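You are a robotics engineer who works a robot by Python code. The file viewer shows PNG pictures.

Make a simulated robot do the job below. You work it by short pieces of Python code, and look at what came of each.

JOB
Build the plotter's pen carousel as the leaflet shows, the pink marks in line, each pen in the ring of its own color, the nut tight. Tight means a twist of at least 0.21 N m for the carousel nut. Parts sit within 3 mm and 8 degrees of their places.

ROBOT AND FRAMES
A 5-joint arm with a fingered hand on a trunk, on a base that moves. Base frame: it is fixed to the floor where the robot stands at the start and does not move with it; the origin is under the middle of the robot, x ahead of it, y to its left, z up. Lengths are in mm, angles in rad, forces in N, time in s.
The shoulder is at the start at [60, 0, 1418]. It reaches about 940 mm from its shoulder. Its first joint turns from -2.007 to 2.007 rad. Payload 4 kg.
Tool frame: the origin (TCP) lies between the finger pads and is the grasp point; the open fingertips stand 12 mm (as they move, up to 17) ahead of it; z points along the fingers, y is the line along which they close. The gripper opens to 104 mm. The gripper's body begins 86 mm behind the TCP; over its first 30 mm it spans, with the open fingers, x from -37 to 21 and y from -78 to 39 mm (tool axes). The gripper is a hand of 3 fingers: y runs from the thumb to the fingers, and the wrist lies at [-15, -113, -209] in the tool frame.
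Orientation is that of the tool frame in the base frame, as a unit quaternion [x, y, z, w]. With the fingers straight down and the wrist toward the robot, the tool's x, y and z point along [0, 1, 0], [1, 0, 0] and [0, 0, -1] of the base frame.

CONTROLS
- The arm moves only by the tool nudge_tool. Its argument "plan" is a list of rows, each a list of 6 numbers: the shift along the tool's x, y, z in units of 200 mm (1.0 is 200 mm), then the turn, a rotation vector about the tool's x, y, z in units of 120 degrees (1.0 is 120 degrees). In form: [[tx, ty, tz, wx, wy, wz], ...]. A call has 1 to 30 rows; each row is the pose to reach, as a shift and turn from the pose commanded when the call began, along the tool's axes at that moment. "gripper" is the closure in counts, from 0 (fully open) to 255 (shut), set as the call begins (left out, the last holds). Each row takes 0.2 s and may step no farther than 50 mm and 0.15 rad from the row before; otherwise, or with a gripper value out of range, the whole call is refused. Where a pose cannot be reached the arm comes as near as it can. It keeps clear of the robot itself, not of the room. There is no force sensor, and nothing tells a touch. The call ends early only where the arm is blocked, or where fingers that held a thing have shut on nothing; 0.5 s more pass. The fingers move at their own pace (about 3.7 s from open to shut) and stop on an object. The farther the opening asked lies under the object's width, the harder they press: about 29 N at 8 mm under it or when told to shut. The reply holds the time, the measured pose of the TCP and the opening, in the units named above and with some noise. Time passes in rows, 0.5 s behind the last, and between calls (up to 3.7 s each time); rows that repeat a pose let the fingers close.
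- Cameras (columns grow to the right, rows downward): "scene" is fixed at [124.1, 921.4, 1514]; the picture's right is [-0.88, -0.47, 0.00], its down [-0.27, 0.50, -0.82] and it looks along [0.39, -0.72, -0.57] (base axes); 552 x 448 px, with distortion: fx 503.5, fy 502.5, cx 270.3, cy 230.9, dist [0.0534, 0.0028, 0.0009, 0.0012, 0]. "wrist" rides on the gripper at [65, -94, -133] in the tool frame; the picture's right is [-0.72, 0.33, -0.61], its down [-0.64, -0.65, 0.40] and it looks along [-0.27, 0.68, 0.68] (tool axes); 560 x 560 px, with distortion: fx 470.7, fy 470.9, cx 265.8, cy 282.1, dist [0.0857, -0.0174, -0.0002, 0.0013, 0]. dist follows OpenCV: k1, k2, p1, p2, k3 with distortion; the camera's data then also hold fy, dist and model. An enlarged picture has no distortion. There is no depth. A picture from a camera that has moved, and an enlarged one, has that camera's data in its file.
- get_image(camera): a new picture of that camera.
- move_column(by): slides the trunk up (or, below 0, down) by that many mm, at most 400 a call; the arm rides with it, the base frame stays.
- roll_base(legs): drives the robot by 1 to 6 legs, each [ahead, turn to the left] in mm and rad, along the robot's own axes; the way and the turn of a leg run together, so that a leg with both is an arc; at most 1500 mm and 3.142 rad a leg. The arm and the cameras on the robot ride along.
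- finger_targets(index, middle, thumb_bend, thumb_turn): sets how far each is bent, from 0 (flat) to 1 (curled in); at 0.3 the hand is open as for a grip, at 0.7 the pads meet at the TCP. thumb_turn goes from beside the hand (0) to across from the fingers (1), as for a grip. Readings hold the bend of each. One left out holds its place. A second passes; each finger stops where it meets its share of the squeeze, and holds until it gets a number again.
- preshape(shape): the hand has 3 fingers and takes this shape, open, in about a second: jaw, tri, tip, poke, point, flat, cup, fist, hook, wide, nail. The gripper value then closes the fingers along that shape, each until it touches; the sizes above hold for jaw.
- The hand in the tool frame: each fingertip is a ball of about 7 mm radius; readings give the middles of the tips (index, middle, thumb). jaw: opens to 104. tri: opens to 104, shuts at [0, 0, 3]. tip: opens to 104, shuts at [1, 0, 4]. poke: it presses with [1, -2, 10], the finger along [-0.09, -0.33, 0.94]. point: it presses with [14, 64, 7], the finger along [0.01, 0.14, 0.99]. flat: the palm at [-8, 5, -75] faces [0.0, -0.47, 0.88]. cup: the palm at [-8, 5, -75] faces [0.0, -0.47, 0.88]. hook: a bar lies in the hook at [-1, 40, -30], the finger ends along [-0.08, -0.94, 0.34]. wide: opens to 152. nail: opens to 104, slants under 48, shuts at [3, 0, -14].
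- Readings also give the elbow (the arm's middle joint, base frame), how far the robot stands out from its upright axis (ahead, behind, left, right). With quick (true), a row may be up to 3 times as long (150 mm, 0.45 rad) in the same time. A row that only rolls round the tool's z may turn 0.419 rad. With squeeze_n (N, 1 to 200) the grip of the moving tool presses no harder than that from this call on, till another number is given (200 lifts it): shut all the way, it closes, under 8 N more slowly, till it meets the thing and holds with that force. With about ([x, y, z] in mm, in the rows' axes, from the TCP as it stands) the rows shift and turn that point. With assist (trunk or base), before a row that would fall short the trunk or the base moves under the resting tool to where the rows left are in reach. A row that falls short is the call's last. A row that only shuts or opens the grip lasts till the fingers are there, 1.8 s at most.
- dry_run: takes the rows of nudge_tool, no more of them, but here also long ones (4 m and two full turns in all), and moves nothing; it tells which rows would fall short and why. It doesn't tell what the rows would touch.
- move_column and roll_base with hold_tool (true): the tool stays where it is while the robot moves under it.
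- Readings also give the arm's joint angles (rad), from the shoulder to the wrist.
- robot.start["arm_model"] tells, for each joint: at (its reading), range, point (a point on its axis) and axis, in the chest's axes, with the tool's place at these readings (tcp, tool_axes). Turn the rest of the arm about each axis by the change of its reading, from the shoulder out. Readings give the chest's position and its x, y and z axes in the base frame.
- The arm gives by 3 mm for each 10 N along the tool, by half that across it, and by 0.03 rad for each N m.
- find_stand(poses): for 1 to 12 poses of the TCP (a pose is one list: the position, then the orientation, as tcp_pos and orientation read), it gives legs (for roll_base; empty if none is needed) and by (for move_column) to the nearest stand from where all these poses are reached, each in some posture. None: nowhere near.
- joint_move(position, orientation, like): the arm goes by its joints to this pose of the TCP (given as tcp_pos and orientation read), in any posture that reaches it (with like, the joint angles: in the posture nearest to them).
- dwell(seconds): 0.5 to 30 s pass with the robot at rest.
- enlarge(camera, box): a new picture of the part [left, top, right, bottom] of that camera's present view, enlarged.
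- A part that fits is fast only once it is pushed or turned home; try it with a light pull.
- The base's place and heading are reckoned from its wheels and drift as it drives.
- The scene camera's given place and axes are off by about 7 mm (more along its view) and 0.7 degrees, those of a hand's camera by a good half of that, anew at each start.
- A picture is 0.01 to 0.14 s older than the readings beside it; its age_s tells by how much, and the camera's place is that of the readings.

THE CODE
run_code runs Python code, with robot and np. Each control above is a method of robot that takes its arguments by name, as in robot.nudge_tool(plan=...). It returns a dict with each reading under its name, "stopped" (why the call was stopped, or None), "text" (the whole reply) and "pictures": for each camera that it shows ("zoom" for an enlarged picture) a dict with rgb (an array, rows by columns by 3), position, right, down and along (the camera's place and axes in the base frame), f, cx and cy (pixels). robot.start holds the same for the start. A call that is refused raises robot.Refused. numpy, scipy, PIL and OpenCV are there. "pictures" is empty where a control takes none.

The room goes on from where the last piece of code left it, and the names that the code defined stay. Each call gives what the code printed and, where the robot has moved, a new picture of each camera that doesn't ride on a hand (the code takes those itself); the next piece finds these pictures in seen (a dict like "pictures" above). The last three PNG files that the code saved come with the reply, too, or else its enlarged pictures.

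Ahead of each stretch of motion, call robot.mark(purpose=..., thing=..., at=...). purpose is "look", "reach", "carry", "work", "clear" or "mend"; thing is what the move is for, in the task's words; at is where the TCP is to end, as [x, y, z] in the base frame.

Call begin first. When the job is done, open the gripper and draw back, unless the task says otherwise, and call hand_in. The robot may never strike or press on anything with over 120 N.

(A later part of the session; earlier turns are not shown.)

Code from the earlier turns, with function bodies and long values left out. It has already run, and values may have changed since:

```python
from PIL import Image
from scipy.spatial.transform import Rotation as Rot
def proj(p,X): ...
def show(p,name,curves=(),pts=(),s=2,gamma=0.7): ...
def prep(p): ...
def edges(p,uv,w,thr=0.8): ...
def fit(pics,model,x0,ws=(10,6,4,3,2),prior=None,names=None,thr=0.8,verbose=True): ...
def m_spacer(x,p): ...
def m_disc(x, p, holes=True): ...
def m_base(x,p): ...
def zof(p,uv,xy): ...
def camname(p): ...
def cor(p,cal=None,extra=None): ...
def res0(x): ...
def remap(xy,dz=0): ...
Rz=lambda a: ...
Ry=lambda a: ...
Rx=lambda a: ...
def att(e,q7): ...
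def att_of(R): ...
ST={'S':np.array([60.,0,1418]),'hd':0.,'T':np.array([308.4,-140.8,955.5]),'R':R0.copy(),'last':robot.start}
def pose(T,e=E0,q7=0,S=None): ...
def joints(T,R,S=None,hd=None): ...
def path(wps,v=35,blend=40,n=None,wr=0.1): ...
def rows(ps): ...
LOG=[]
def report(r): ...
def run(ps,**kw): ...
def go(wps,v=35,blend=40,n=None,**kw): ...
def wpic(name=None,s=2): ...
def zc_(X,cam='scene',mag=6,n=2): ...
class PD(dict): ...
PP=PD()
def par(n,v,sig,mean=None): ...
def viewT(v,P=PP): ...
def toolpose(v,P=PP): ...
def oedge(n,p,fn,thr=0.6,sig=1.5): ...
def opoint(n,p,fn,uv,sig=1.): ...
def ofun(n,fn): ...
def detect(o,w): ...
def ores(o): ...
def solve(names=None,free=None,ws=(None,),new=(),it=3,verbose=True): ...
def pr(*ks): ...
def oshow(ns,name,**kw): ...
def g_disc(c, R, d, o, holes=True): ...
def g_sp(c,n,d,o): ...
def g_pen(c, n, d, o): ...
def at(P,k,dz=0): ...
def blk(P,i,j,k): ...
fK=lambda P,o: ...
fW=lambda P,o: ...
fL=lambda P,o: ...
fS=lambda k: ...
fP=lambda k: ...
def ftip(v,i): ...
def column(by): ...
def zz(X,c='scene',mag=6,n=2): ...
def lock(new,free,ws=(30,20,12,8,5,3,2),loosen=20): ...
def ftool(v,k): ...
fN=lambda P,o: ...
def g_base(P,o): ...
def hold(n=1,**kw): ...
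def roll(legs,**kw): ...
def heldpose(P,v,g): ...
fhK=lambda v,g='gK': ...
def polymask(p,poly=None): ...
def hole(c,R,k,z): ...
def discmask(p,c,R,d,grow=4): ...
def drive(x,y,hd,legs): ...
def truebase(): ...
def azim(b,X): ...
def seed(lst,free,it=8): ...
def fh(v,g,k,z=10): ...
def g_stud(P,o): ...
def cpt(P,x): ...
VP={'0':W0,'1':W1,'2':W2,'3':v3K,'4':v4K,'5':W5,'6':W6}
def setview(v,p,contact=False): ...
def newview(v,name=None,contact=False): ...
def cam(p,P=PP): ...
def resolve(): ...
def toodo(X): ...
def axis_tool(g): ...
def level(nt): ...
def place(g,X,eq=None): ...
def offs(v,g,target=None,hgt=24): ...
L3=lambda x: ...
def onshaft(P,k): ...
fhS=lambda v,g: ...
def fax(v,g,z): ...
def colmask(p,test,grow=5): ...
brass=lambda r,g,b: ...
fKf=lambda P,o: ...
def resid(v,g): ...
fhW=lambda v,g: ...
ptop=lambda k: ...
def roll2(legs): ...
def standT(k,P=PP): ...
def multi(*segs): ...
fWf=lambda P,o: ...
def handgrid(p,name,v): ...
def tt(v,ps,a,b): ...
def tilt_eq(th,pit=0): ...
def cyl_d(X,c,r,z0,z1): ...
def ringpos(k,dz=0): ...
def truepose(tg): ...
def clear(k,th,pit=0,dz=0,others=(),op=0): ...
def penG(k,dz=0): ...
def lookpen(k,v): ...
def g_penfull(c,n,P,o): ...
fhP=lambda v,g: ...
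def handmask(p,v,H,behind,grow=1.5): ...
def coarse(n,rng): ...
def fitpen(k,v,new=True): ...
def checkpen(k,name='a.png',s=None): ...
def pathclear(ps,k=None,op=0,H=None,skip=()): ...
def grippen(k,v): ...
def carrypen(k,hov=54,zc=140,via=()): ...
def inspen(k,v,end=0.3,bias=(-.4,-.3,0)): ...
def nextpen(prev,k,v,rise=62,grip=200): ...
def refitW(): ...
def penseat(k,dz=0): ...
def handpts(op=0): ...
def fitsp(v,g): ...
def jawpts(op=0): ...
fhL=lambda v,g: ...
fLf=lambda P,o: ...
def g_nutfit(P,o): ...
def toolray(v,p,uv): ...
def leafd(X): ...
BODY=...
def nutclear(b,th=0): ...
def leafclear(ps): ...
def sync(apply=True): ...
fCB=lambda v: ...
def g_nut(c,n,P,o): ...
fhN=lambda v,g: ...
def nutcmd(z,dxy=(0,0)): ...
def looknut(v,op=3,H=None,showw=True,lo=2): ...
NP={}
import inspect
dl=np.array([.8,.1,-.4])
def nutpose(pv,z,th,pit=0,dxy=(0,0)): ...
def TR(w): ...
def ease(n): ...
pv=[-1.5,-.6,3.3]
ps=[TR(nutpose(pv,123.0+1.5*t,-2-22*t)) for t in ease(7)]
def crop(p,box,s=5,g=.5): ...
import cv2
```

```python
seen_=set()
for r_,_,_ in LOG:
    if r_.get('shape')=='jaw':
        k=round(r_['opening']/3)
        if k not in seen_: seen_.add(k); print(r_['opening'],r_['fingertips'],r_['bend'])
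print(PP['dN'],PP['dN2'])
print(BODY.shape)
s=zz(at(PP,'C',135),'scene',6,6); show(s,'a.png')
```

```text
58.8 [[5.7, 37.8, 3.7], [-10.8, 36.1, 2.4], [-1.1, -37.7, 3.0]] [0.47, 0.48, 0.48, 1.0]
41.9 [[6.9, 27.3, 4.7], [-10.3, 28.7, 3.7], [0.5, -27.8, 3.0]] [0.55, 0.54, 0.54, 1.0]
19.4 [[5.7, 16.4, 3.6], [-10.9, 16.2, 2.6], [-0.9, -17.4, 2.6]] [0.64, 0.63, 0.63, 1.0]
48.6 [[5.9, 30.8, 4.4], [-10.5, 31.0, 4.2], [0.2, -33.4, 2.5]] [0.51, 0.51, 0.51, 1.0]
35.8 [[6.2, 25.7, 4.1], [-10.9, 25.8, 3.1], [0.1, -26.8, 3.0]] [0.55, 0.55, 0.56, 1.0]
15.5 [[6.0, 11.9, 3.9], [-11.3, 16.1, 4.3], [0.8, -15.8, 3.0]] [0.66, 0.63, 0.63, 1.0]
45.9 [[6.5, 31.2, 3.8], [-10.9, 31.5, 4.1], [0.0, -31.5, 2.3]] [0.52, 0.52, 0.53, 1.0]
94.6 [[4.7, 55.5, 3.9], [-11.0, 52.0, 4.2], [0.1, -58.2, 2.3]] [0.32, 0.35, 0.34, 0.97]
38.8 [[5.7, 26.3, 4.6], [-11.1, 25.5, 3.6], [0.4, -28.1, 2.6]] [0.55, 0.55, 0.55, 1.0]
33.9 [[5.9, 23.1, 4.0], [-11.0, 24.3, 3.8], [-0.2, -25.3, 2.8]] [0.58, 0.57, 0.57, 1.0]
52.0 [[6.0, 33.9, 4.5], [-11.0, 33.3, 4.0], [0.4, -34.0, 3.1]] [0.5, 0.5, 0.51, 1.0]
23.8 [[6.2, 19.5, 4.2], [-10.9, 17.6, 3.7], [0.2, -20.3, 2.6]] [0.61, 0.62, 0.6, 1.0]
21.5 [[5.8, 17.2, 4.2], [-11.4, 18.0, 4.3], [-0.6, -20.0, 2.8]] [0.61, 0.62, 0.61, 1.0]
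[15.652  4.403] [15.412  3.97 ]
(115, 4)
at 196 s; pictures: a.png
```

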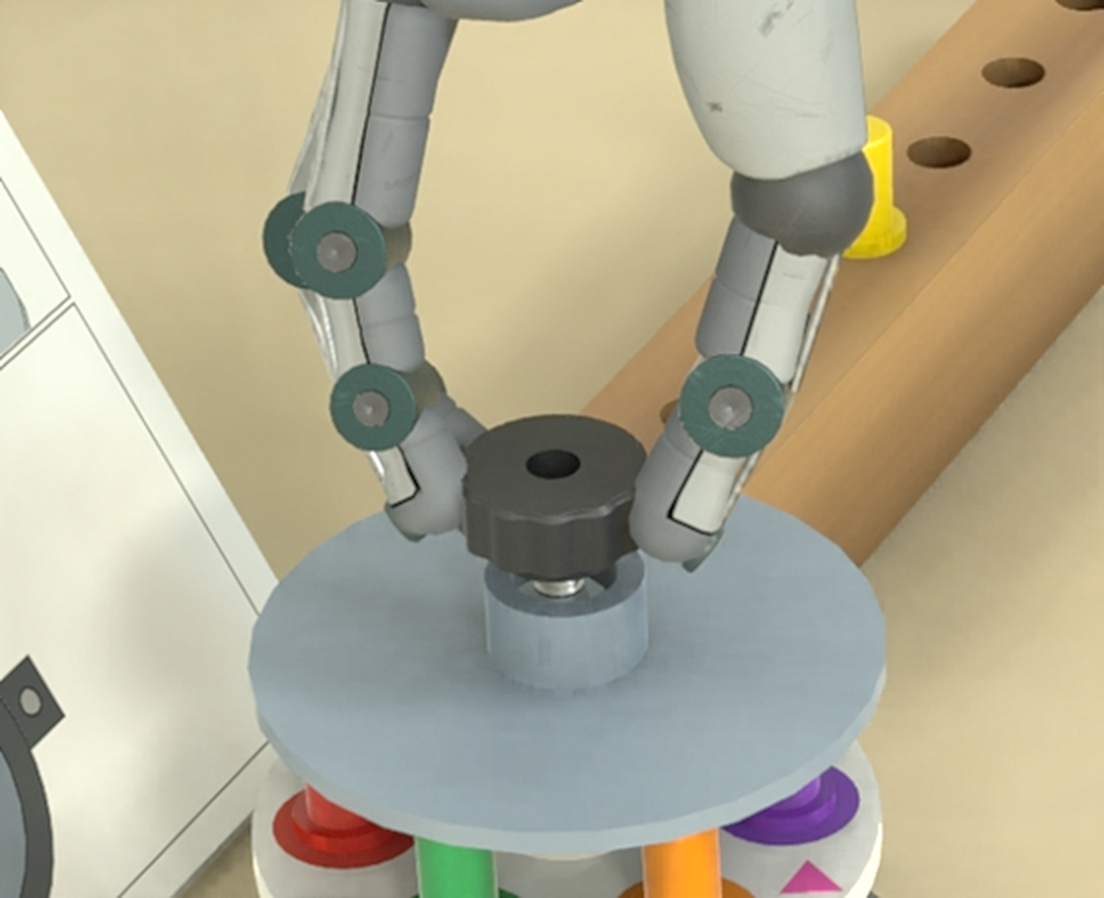

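```python
TH=np.array([0,-44.,2.6]); a0=np.radians(44+180)
def crank(a,z,rr=10.5): return nutpose(TH,z,0,-18,(rr*np.cos(a),rr*np.sin(a)))
up=nutpose(pv,127.,-24); up2=nutpose(pv,146.,-18,-4)
end=crank(a0,117.1+15.65+7.8+3)
mid=crank(a0,117.1+15.65+7.8+9,18)
ps=multi(([up],dict(n=5,v=3)),([up2,mid,end],dict(v=9,blend=10)))
print(len(ps),leafclear(ps))
def nutgap(ps,op,zn=117.1):
    H=jawpts(op); Rs,ts=standT(ST['stand']); c=at(PP,'C'); out=[]
    for T,R in ps:
        X=(T+H[:,:3]@R.T)@Rs.T+ts
        out.append([(cyl_d(X,c,rr,z0,z1)-H[:,3]).min() for rr,z0,z1 in [(15.7,zn+4,zn+15.65),(13,98,112),(52,94,98)]])
    return np.round(np.array(out).T,1)
print(nutgap(ps,26)); print(nutgap(ps[:9],14)); print(np.array([joints(*p) for p in ps[-2:]]))
print(robot.dry_run(plan=rows(ps))['text'])
```

```text
18 [104. 104. 105. 105. 105. 106. 108. 111. 111. 109. 106. 103. 100.  97.  94.  90.  86.  84.]
[[17.8 17.8 17.8 17.8 17.8 17.8 18.  18.9 20.6 21.  18.2 15.6 13.2 11.1  9.6  7.3  4.2  2.9]
 [22.9 23.1 23.4 23.6 23.6 24.2 26.  29.5 32.6 33.9 35.  33.9 32.4 31.2 30.3 28.2 25.  23.6]
 [15.6 16.2 17.1 17.7 17.9 19.5 23.5 29.7 33.2 32.2 30.1 27.7 25.3 23.1 21.1 18.8 18.  18. ]]
[[ 6.1  6.1  6.1  6.1  6.1  6.1  6.4  7.4  9.6]
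 [12.  12.3 12.7 13.  13.2 14.1 16.8 21.7 25.5]
 [15.6 16.2 17.1 17.7 17.9 19.6 23.8 30.2 34.1]]
[[-0.509  0.85   0.     1.417  0.     0.543  0.   ]
 [-0.509  0.857  0.     1.408  0.     0.545  0.   ]]
every row is in reach
fingertips at the last pose, as now bent (base frame): [[593.0, 256.0, 973.0], [604.0, 243.0, 975.0], [570.0, 227.0, 986.0]]
at 196 s; pictures: scene
```

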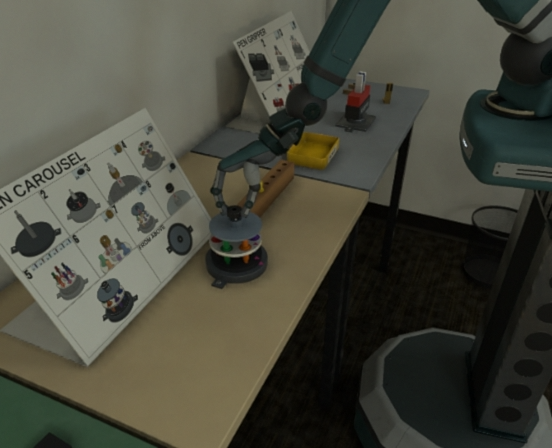

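```python
robot.mark(purpose='reach',thing='carousel nut',at=L3(ps[-1][0]))
r=run(ps,gripper=78,squeeze_n=200)
looknut('46',op=26)
T_,R_=toolpose('46'); print('thumb',T_+R_@np.array(r['fingertips'][2])-at(PP,'C'), 'want',10.5*np.cos(a0),10.5*np.sin(a0))
s=zz(at(PP,'C',135),'scene',6,4); show(s,'a.png')
```

```text
t 200.4 stopped None cmd [584.776 240.598 982.804] err [-1.276  0.902 -1.104] rot err mrad [-2.13   4.843  1.857] open 69.9 tips [[5.1, 42.5, 3.2], [-10.7, 42.6, 4.1], [-0.3, -43.9, 3.7]] bend [0.43, 0.42, 0.43, 0.99]
{'sLf': (0.22, 142)}
{'nL': (0.3, 70)}
seed [ 0.163 -0.027  0.324  0.13 ]
{'ns': (0.27, 130), 'nw': (0.67, 77)}
Lf [-0.777 -0.471 93.997 -0.514  0.797  0.   ] +- 0
Nf [ -0.031  -0.152 117.151 -12.019   5.875  -0.   ] +- [ 0.17  0.16  0.12 10.71 10.38  0.01]
tool - cmd [-1.509  0.281 -0.655] rot [-3.447  4.956  1.717] nut in tool [ -1.647 -24.439  23.925]
thumb [ -9.733  -7.517 142.473] want -7.553067903555837 -7.293912889819472
at 200 s; pictures: scene, b.png, a.png
```

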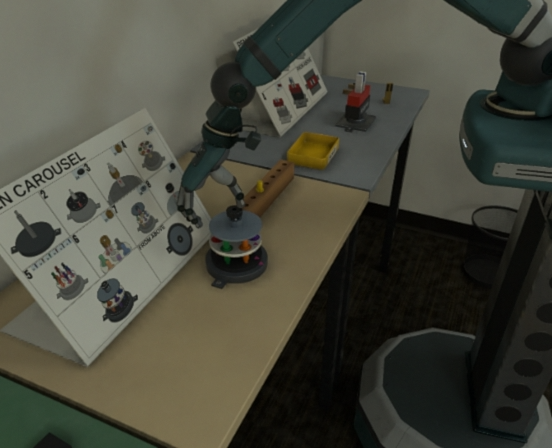

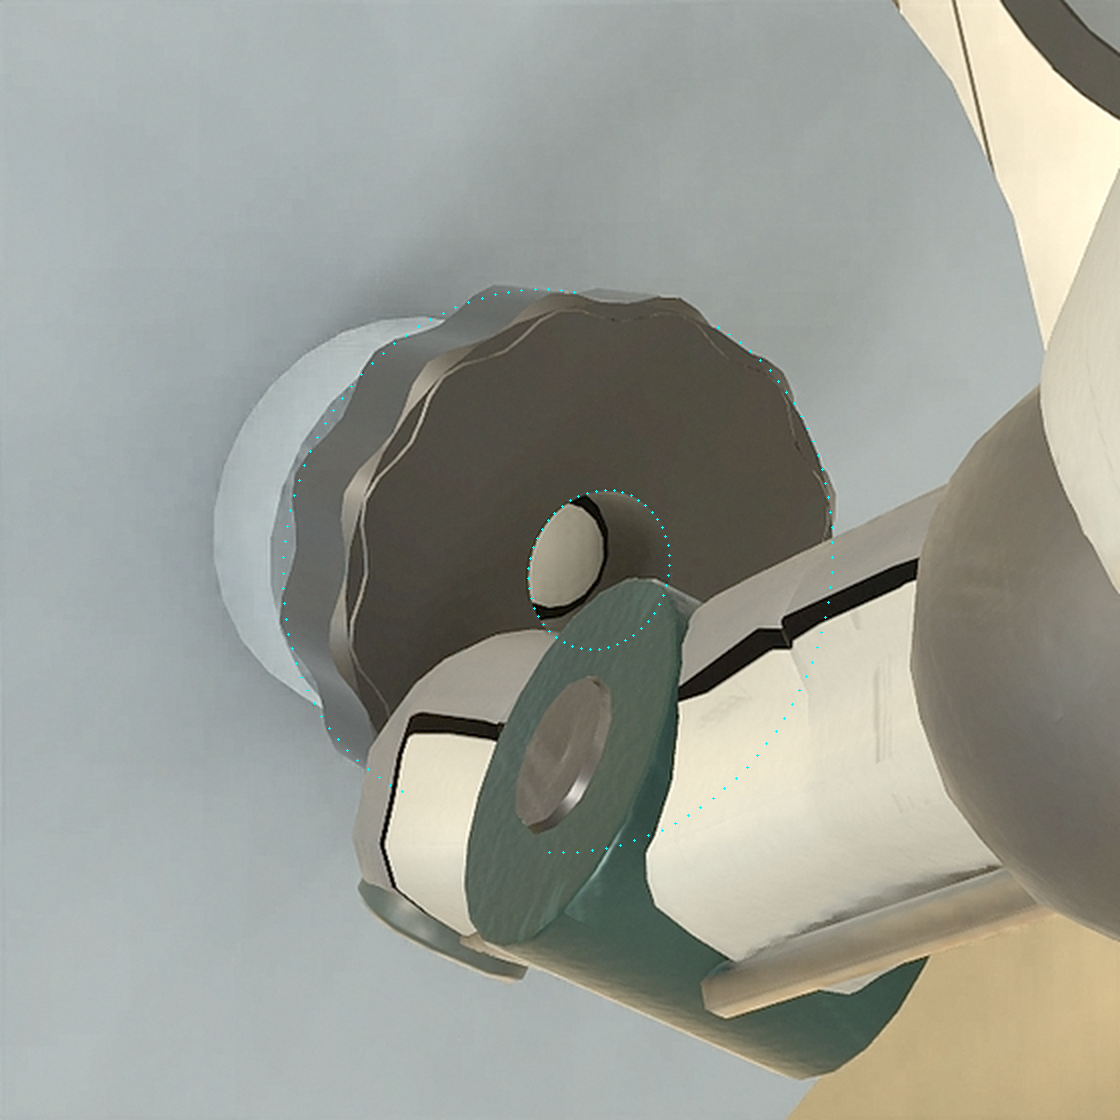

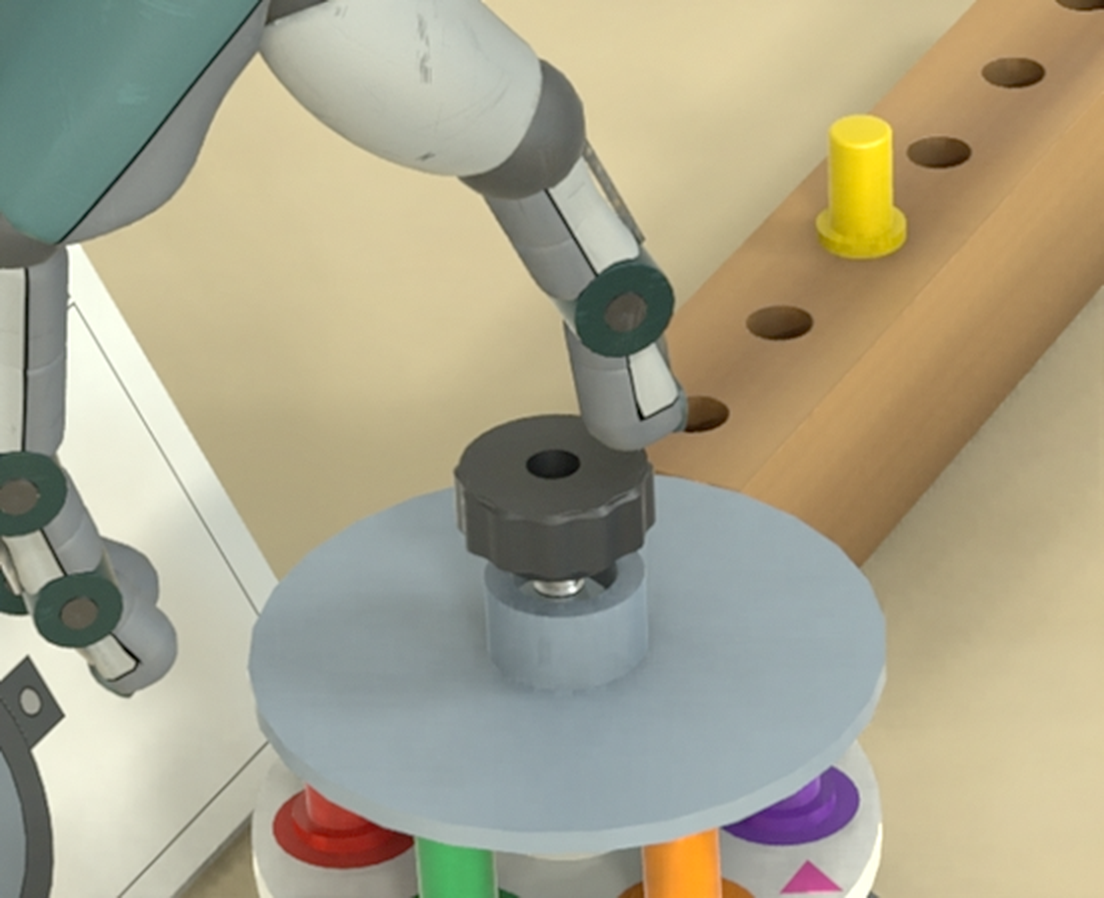

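```python
dl=np.array([-.2,.2,-.5])
def spin(a1,turns,z0,z1,n=12,rr=10.5):
    N=int(round(turns*n)); return [TR(crank(a1-2*np.pi*i/n,z0+(z1-z0)*i/N,rr)) for i in range(1,N+1)]
ps=[TR(crank(a0,139.5)),TR(crank(a0,135.5))]+spin(a0,1,135.2,133.8)
robot.mark(purpose='work',thing='carousel nut',at=L3(ps[-1][0]))
r=run(ps)
def lookcrank(v,z):
    PP['Nf'][:]=[0,0,z,0,0,0]
    looknut(v,op=26)
    T_,R_=toolpose(v); print('thumb',T_+R_@np.array(ST['last']['fingertips'][2])-at(PP,'C'))
lookcrank('47',116)
```

```text
t 203.7 stopped None cmd [585.811 240.436 973.154] err [1.389 1.764 3.346] rot err mrad [-2.279  6.049 -4.139] open 70.0 tips [[5.1, 42.5, 3.2], [-10.7, 42.6, 4.1], [-10.0, -42.7, 1.7]] bend [0.43, 0.42, 0.43, 1.0]
{'sLf': (0.23, 132)}
{'nL': (0.49, 51)}
seed [ 0.484 -0.335  1.599  0.282]
{'ns': (0.27, 102), 'nw': (1.4, 66)}
Lf [-0.779 -0.472 93.998 -0.656  0.837  0.   ] +- 0
Nf [  0.058  -0.598 116.96  -15.802   7.422   0.   ] +- [ 0.15  0.17  0.15 12.25 11.06  0.01]
tool - cmd [1.525 3.027 4.912] rot [-2.755  6.24  -4.857] nut in tool [ -1.416 -30.381  21.81 ]
thumb [  2.031 -10.565 139.908]
at 204 s; pictures: scene, a.png, b.png
```

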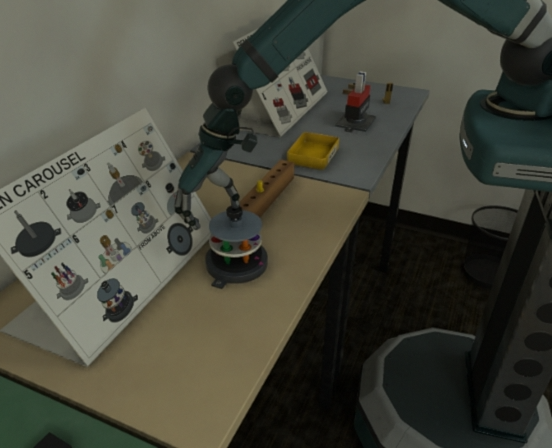

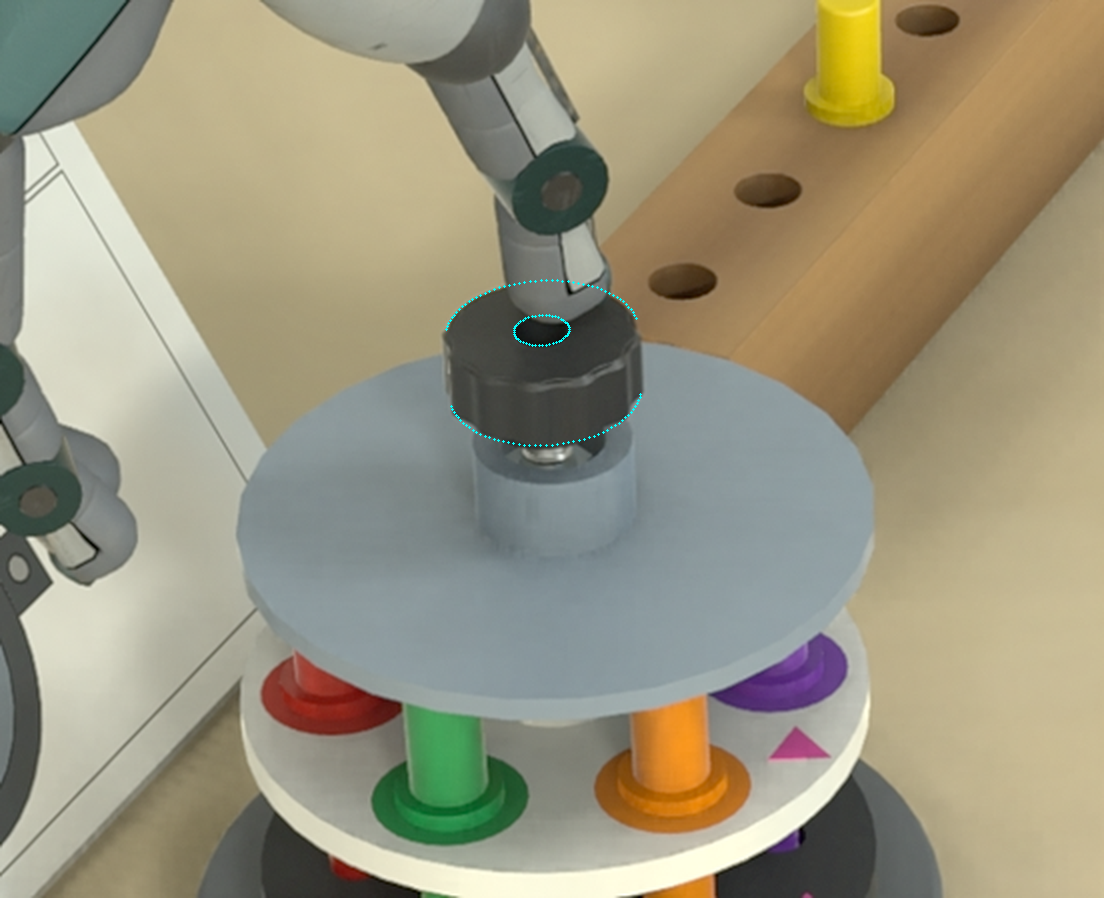

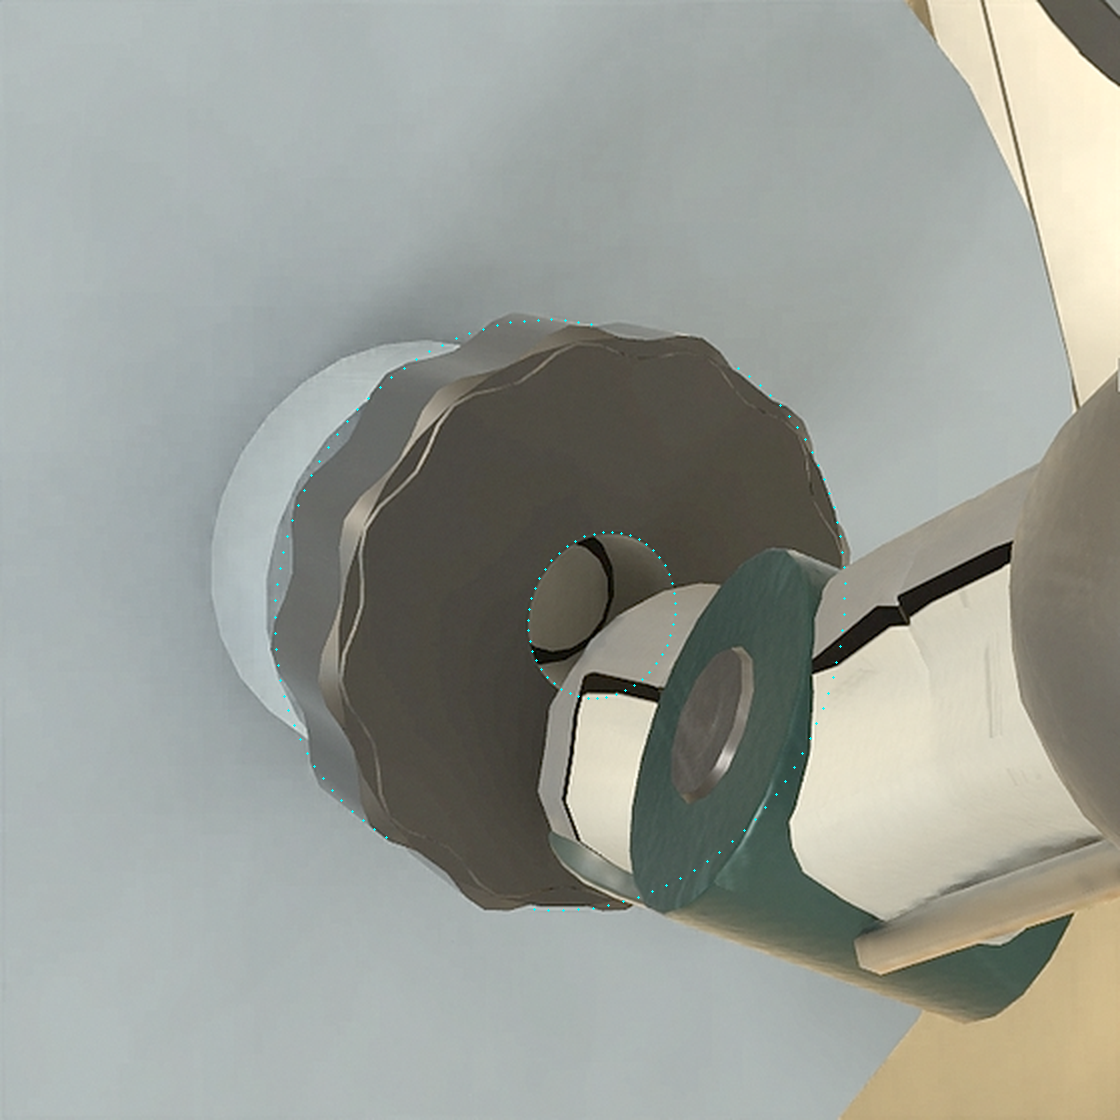

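```python
from scipy.ndimage import map_coordinates, gaussian_filter
def unwrap(p,c,rr,angs):
    o=cam(p); A,Rr=np.meshgrid(np.radians(angs),rr); X=np.stack([c[0]+Rr*np.cos(A),c[1]+Rr*np.sin(A),c[2]+0*A],-1).reshape(-1,3)
    uv=proj(o,X); g=np.asarray(p['rgb'],float).mean(2)
    return map_coordinates(g,[uv[:,1],uv[:,0]],order=3).reshape(A.shape)
Image.fromarray(np.hstack([np.vstack([crop(NP[v][0],(205,130,335,240),4) for v in vv]) for vv in (('44','45'),('46','47'))])).save('a.png')
```

```text
at 204 s; pictures: a.png
```

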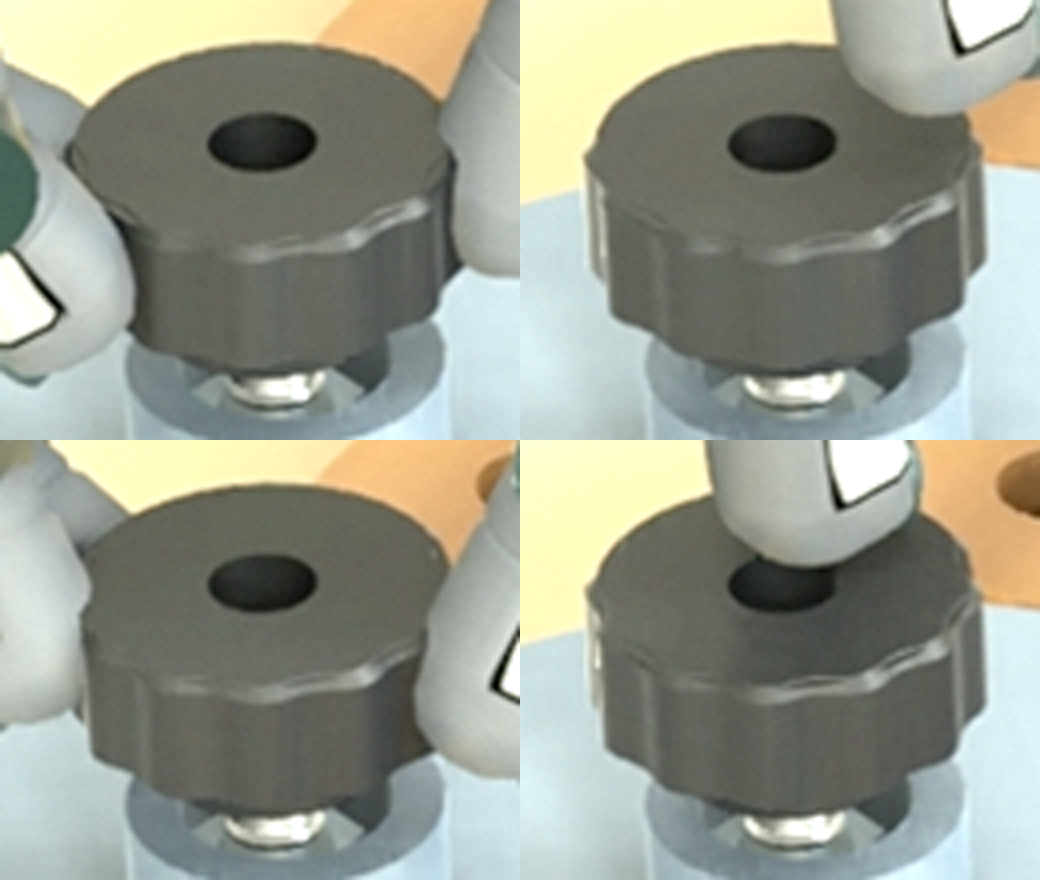

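```python
import os
print([f for f in os.listdir('.') if f.endswith('.png')], os.getcwd())
w=robot.get_image(camera='wrist')['pictures']['wrist']; show(w,'a.png')
p=robot.enlarge(camera='scene',box=[140,150,220,215])['pictures']['zoom']; show(p,'b.png')
print(list(NP.keys()),list(VP.keys()))
Image.fromarray(cv2.resize(np.asarray(NP[list(NP.keys())[0]][0]['rgb']).astype(np.uint8)[150:250,225:325],None,fx=9,fy=9,interpolation=cv2.INTER_CUBIC)).save('c.png')
```

```text
['a.png', 'c.png', 'w.png', 'b.png'] /workdir/runs/start0
['42', '43', '44', '45', '46', '47'] ['0', '1', '2', '3', '4', '5', '6', '7', '8', '9', '10', '11', '12', '13', '14', '15', '16', '17', '18', '19', '20', '21', '22', '23', '24', '25', '26', '27', '28', '29', '30', '31', '32', '33', '34', '35', '36', '37', '38', '39', '40', '41', '42', '43', '44', '45', '46', '47']
at 204 s; pictures: a.png, b.png, c.png
```

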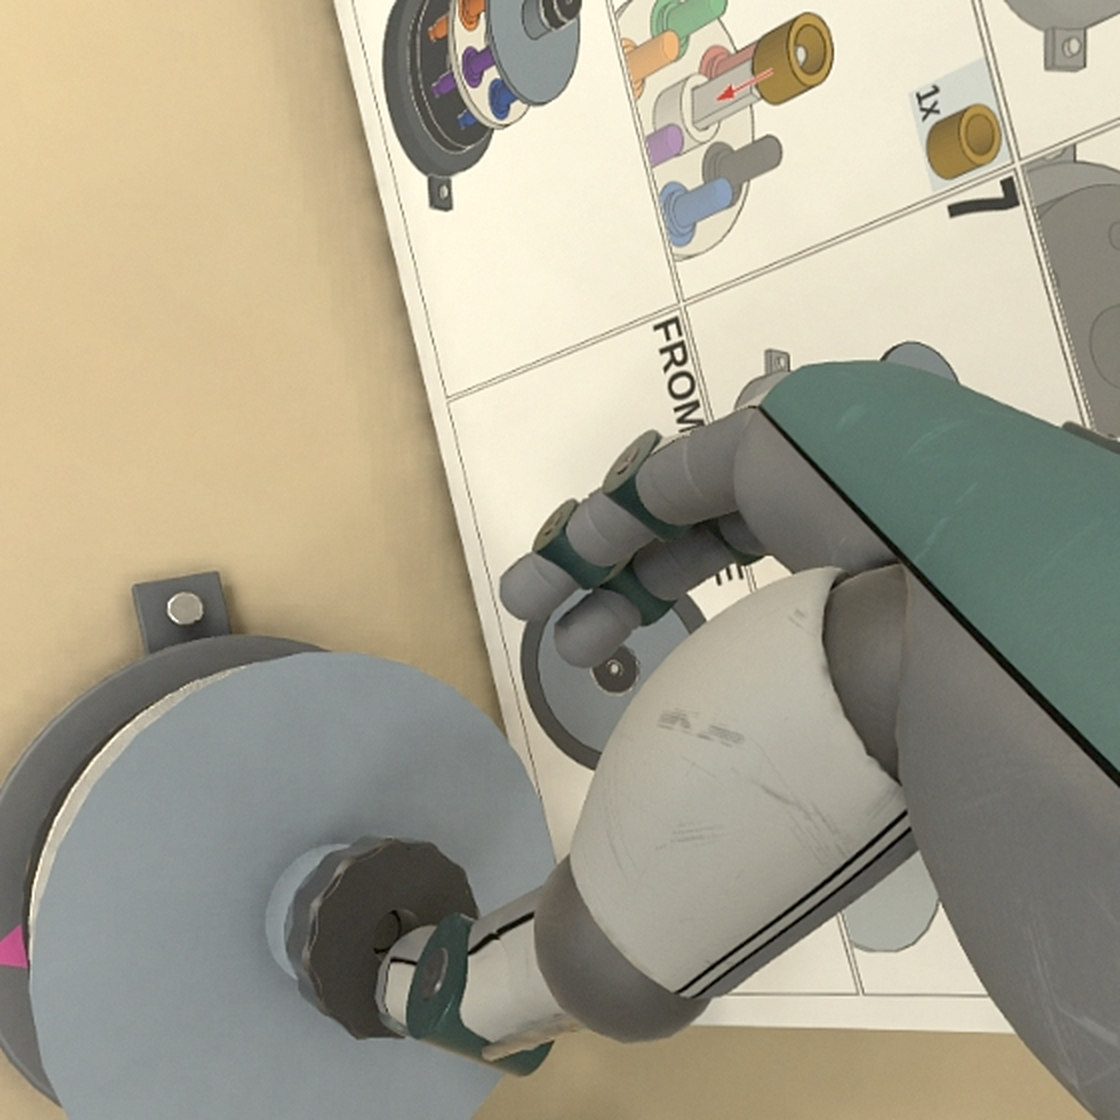

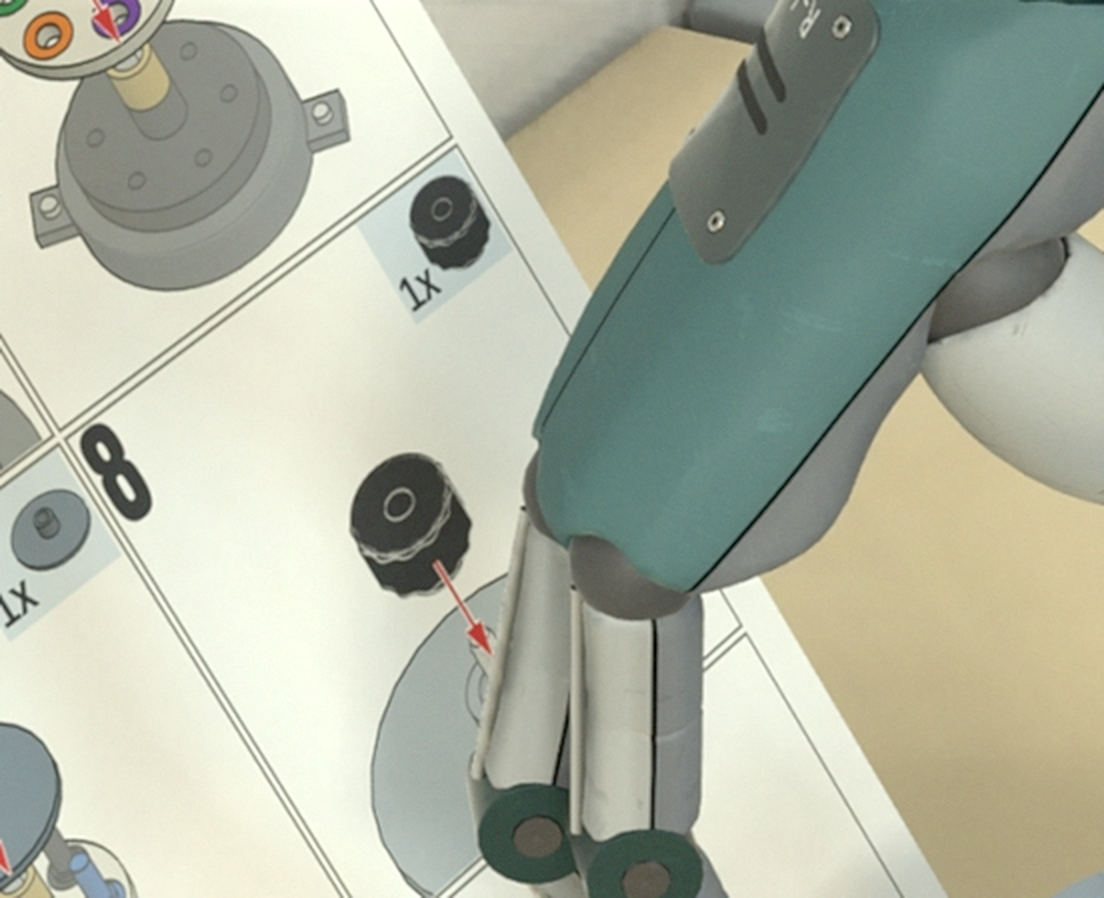

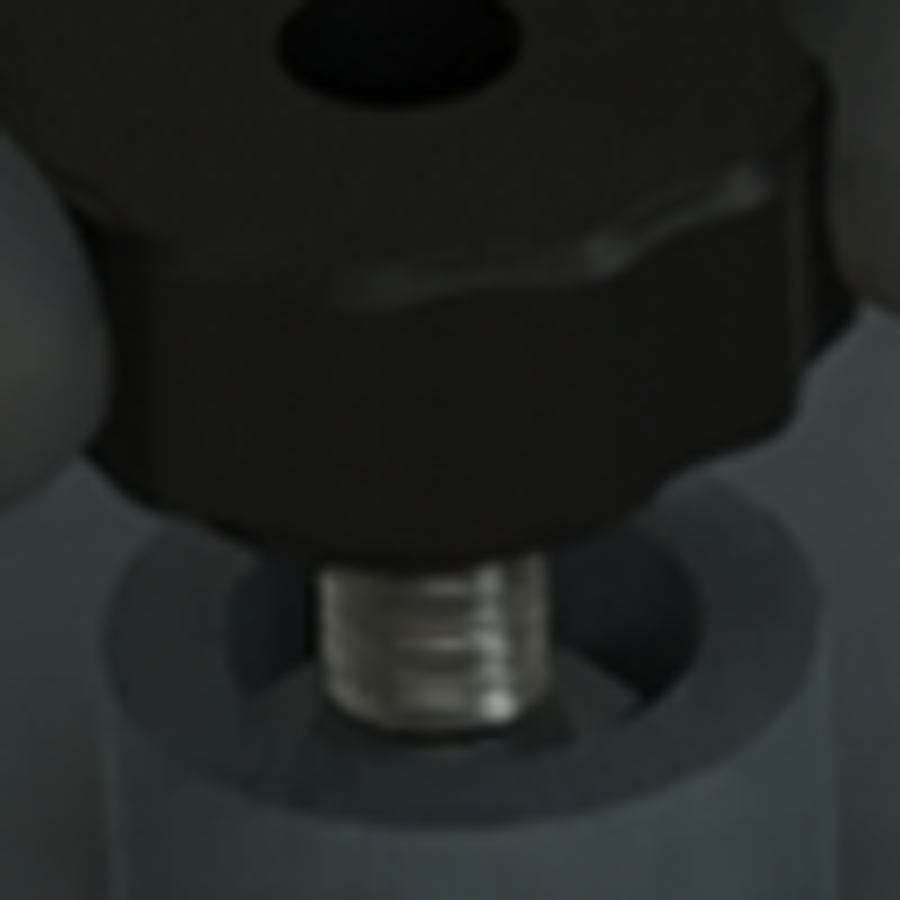

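```python
lift=crank(a0,148,13)
dl=np.array([.4,.1,-.4]); pv=[-2.,-.6,3.5]; zn=117.1
ps=path([lift,nutpose(pv,zn+9.8+24,16,-2),nutpose(pv,zn+9.8,30)],v=10,blend=12)
print(len(ps),leafclear(ps)); print(nutgap(ps,11)); print(nutgap(ps[:8],26))
def stroke(zn,t0,t1,n=12,dz0=0,dz1=0): return [TR(nutpose(pv,zn+9.8+dz0+(dz1-dz0)*min(1,3*t),t0+(t1-t0)*t)) for t in ease(n)]
st=stroke(zn,30,-30,13); print(nutgap(st,11),leafclear(st)); print([round(Rot.from_matrix(a[1].T@b[1]).magnitude(),3) for a,b in zip(st,st[1:])])
print(robot.dry_run(plan=rows(ps))['text'])
```

```text
14 [ 80.  84.  92.  99. 106. 113. 120. 127. 132. 132. 131. 130. 129. 129.]
[[-8.8 -2.7  3.2  4.7  5.9  7.2  9.2 11.3  9.6  6.2  4.   3.8  3.8  3.8]
 [11.9 18.1 23.9 25.4 26.7 28.1 28.8 29.6 28.7 24.4 19.1 14.1 11.2 10.2]
 [ 9.4 15.4 22.9 26.7 30.  33.3 36.6 39.6 39.7 35.3 29.3 23.2 19.3 17.7]]
[[-4.2  2.   7.3  9.1 11.7 15.  18.7 22.4]
 [16.5 22.7 28.2 29.8 31.7 34.  36.8 37.5]
 [13.4 16.7 21.4 24.2 27.5 31.2 35.  38.6]]
[[ 3.8  3.9  3.9  4.   4.   4.   4.   3.9  3.9  3.8  3.7  3.6  3.6]
 [10.4 10.8 11.3 11.8 12.3 12.9 13.4 13.  12.4 11.8 11.3 10.8 10.6]
 [17.9 18.5 19.2 19.9 20.7 21.4 21.4 20.6 19.8 19.  18.3 17.6 17.4]] [128. 126. 123. 120. 117. 113. 110. 108. 106. 105. 105. 105. 105.]
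[0.114, 0.135, 0.143, 0.151, 0.156, 0.158, 0.155, 0.15, 0.142, 0.133, 0.112, 0.048]
every row is in reach
fingertips at the last pose, as now bent (base frame): [[564.0, 264.0, 973.0], [578.0, 261.0, 981.0], [560.0, 177.0, 982.0]]
at 204 s; pictures: scene
```

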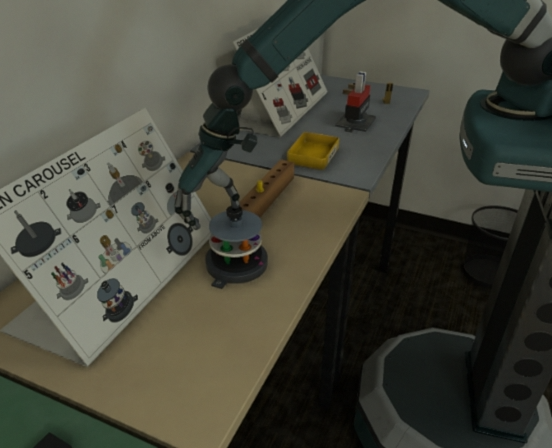

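```python
ths=np.linspace(-45,45,91); Rs_=[TR(nutpose(pv,126,t))[1] for t in ths]; arc=np.r_[0,np.cumsum([Rot.from_matrix(a.T@b).magnitude() for a,b in zip(Rs_,Rs_[1:])])]
def stroke(zn,t0,t1,n=14,dz0=0,dz1=0,dxy=(0,0)):
    s0,s1=np.interp([t0,t1],ths,arc)
    return [TR(nutpose(pv,zn+9.8+dz0+(dz1-dz0)*min(1,3*t),np.interp(s0+(s1-s0)*t,arc,ths),0,dxy)) for t in ease(n)]
goal=nutpose(pv,zn+9.8,30)
robot.mark(purpose='reach',thing='carousel nut',at=L3(goal[:3]))
r=go([lift],n=3)
sA=zz(at(PP,'C',110),n=5)
r=run(path([nutpose(pv,zn+9.8+24,16,-2),goal],v=10,blend=12),gripper=155)
PP['Nf'][:]=[0,0,117.1,0,0,0]
looknut('48',op=11)
Image.fromarray(np.hstack([crop(p,(205,130,335,240),4) for p in (NP['47'][0],sA,NP['48'][0])])).save('c.png')
```

```text
t 204.8 stopped None cmd [583.98  238.734 987.354] err [0.72  1.666 0.046] rot err mrad [ 0.632 -3.548  0.09 ] open 71.7 tips [[5.1, 42.5, 3.2], [-10.7, 42.6, 4.1], [-0.3, -44.9, 3.1]] bend [0.43, 0.42, 0.42, 0.99]
t 207.9 stopped None cmd [557.978 220.343 979.309] err [ 0.922  0.057 -1.109] rot err mrad [-1.933  1.677  1.126] open 38.5 tips [[5.5, 26.6, 3.7], [-10.8, 28.3, 4.8], [-0.4, -28.4, 3.3]] bend [0.55, 0.54, 0.55, 1.0]
{'sLf': (0.25, 118)}
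{'nL': (0.25, 125)}
seed [ -1.35   -0.834  -1.698 -18.042]
{'ns': (0.48, 31), 'nw': (0.28, 112)}
Lf [-0.765 -0.479 93.997 -0.765  0.954  0.   ] +- 0
Nf [  0.957   0.401 116.814   7.72  -13.341   0.   ] +- [0.28 0.19 0.16 8.84 7.94 0.01]
tool - cmd [ 0.276  0.42  -1.728] rot [-3.562  1.63   0.886] nut in tool [ 1.459 -0.296 11.612]
at 208 s; pictures: scene, a.png, b.png, c.png
```

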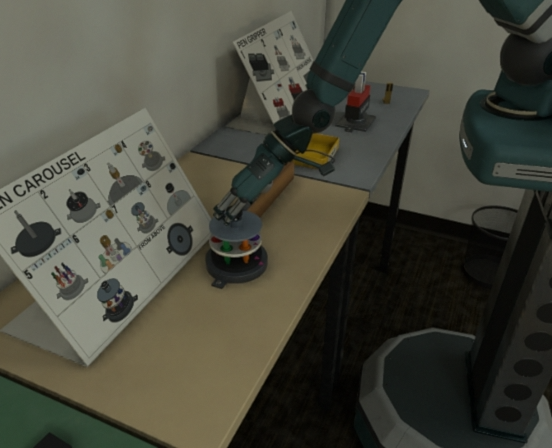

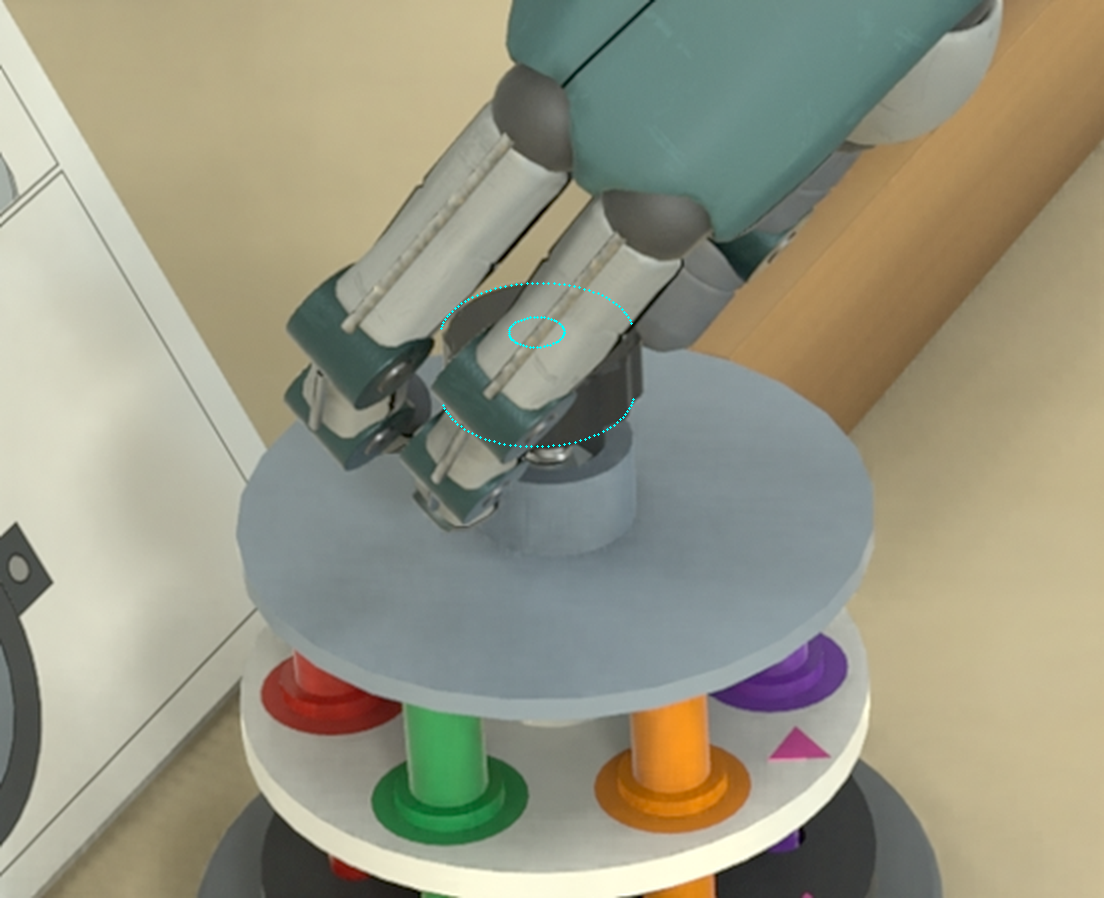

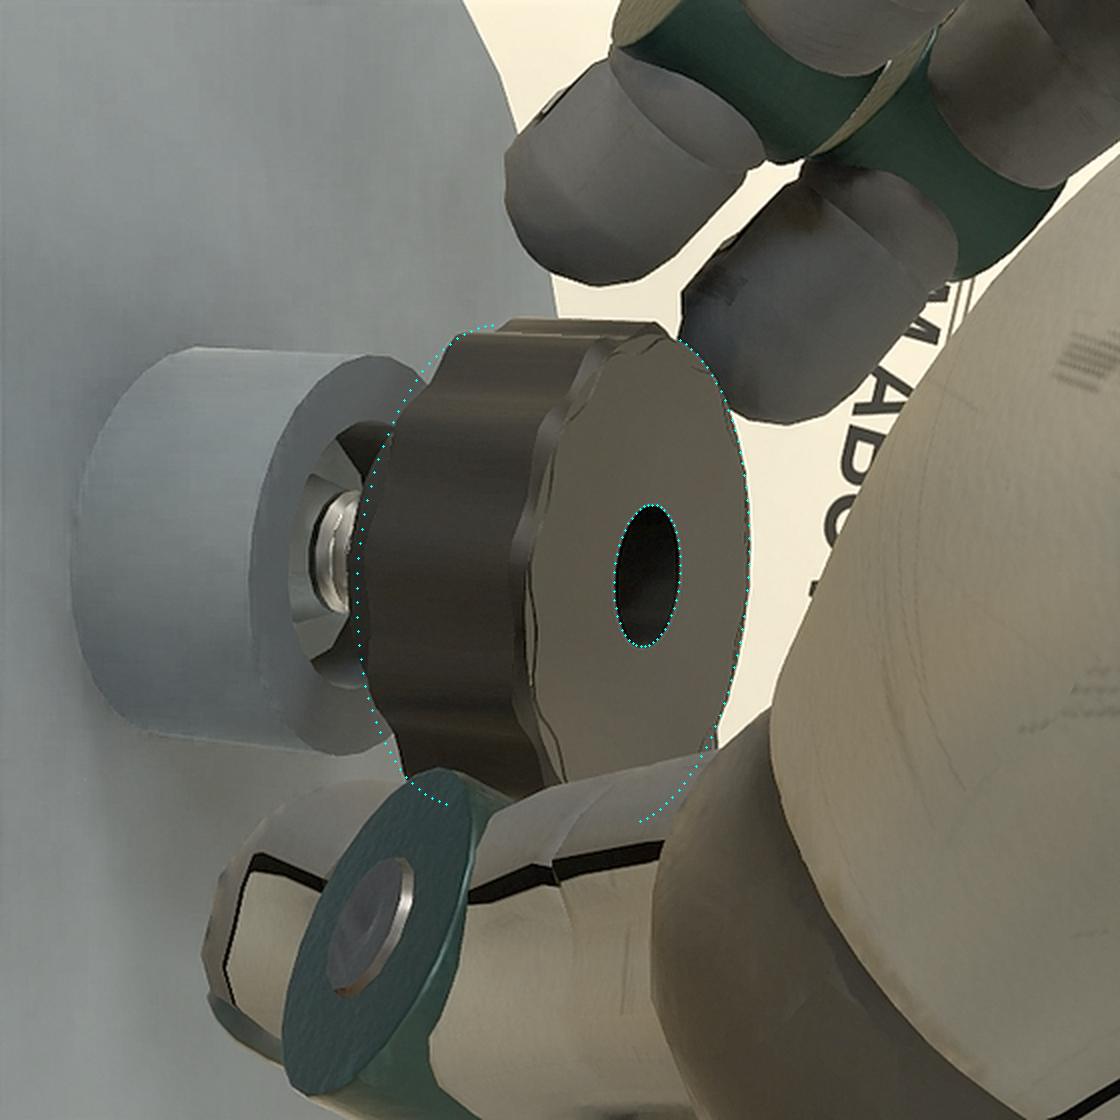

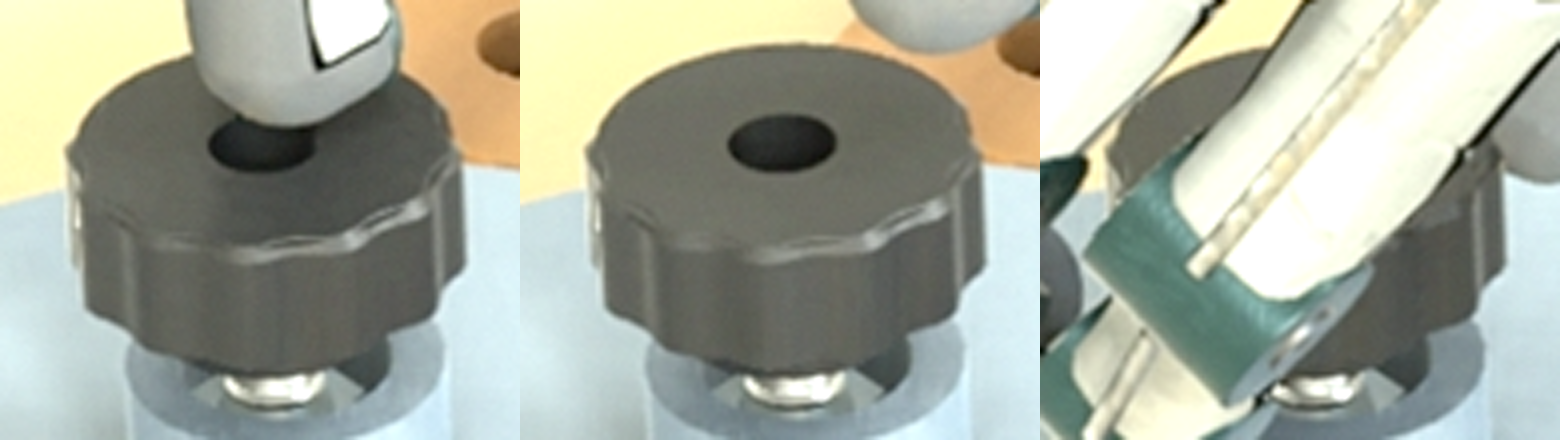

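```python
def borefit(p):
    g=gaussian_filter(np.asarray(p['rgb'],float).mean(2),.6); o=cam(p); c=proj(o,at(PP,'C',117.1+15.65))[0]
    x0,y0=int(c[0]),int(c[1]); sub=g[y0-13:y0+25,x0-18:x0+19]
    from scipy.ndimage import label
    up=cv2.resize(sub,None,fx=8,fy=8,interpolation=cv2.INTER_CUBIC); top=np.median(sub); m=up<top*.68; lb,n=label(m); k=np.argmax(np.bincount(lb.ravel())[1:])+1
    yy,xx=np.nonzero(lb==k); u=(xx.mean()+.5)/8-.5+x0-18; v=(yy.mean()+.5)/8-.5+y0-13
    dz=proj(o,at(PP,'C',118.1+15.65))[0]-c; z=(v-c[1])/dz[1]
    return np.round([117.1+z,(u-c[0]-z*dz[0])/2.6,len(yy)/64],2)
for v in ('44','45','46'): print(v,borefit(NP[v][0]))
print('A',borefit(sA))
ims=[]
angs=np.arange(0,360,.33)
for v in ('44','45','46','47','48'):
    x=NP[v][3]; c=at(PP,'C')+x[:3]+np.array([x[4]/1000,-x[3]/1000,1])*15.4
    u=unwrap(NP[v][1],c,np.linspace(18,12,150),angs); ims.append((u/np.median(u[130:])*110).clip(0,255))
im=np.vstack(ims); im[:,::91]=255
Image.fromarray(im.astype(np.uint8)).save('a.png')
```

```text
44 [117.11  -0.11 327.05]
45 [117.05  -0.08 322.73]
46 [117.02  -0.06 323.06]
A [117.02  -0.09 325.05]
at 208 s; pictures: a.png
```

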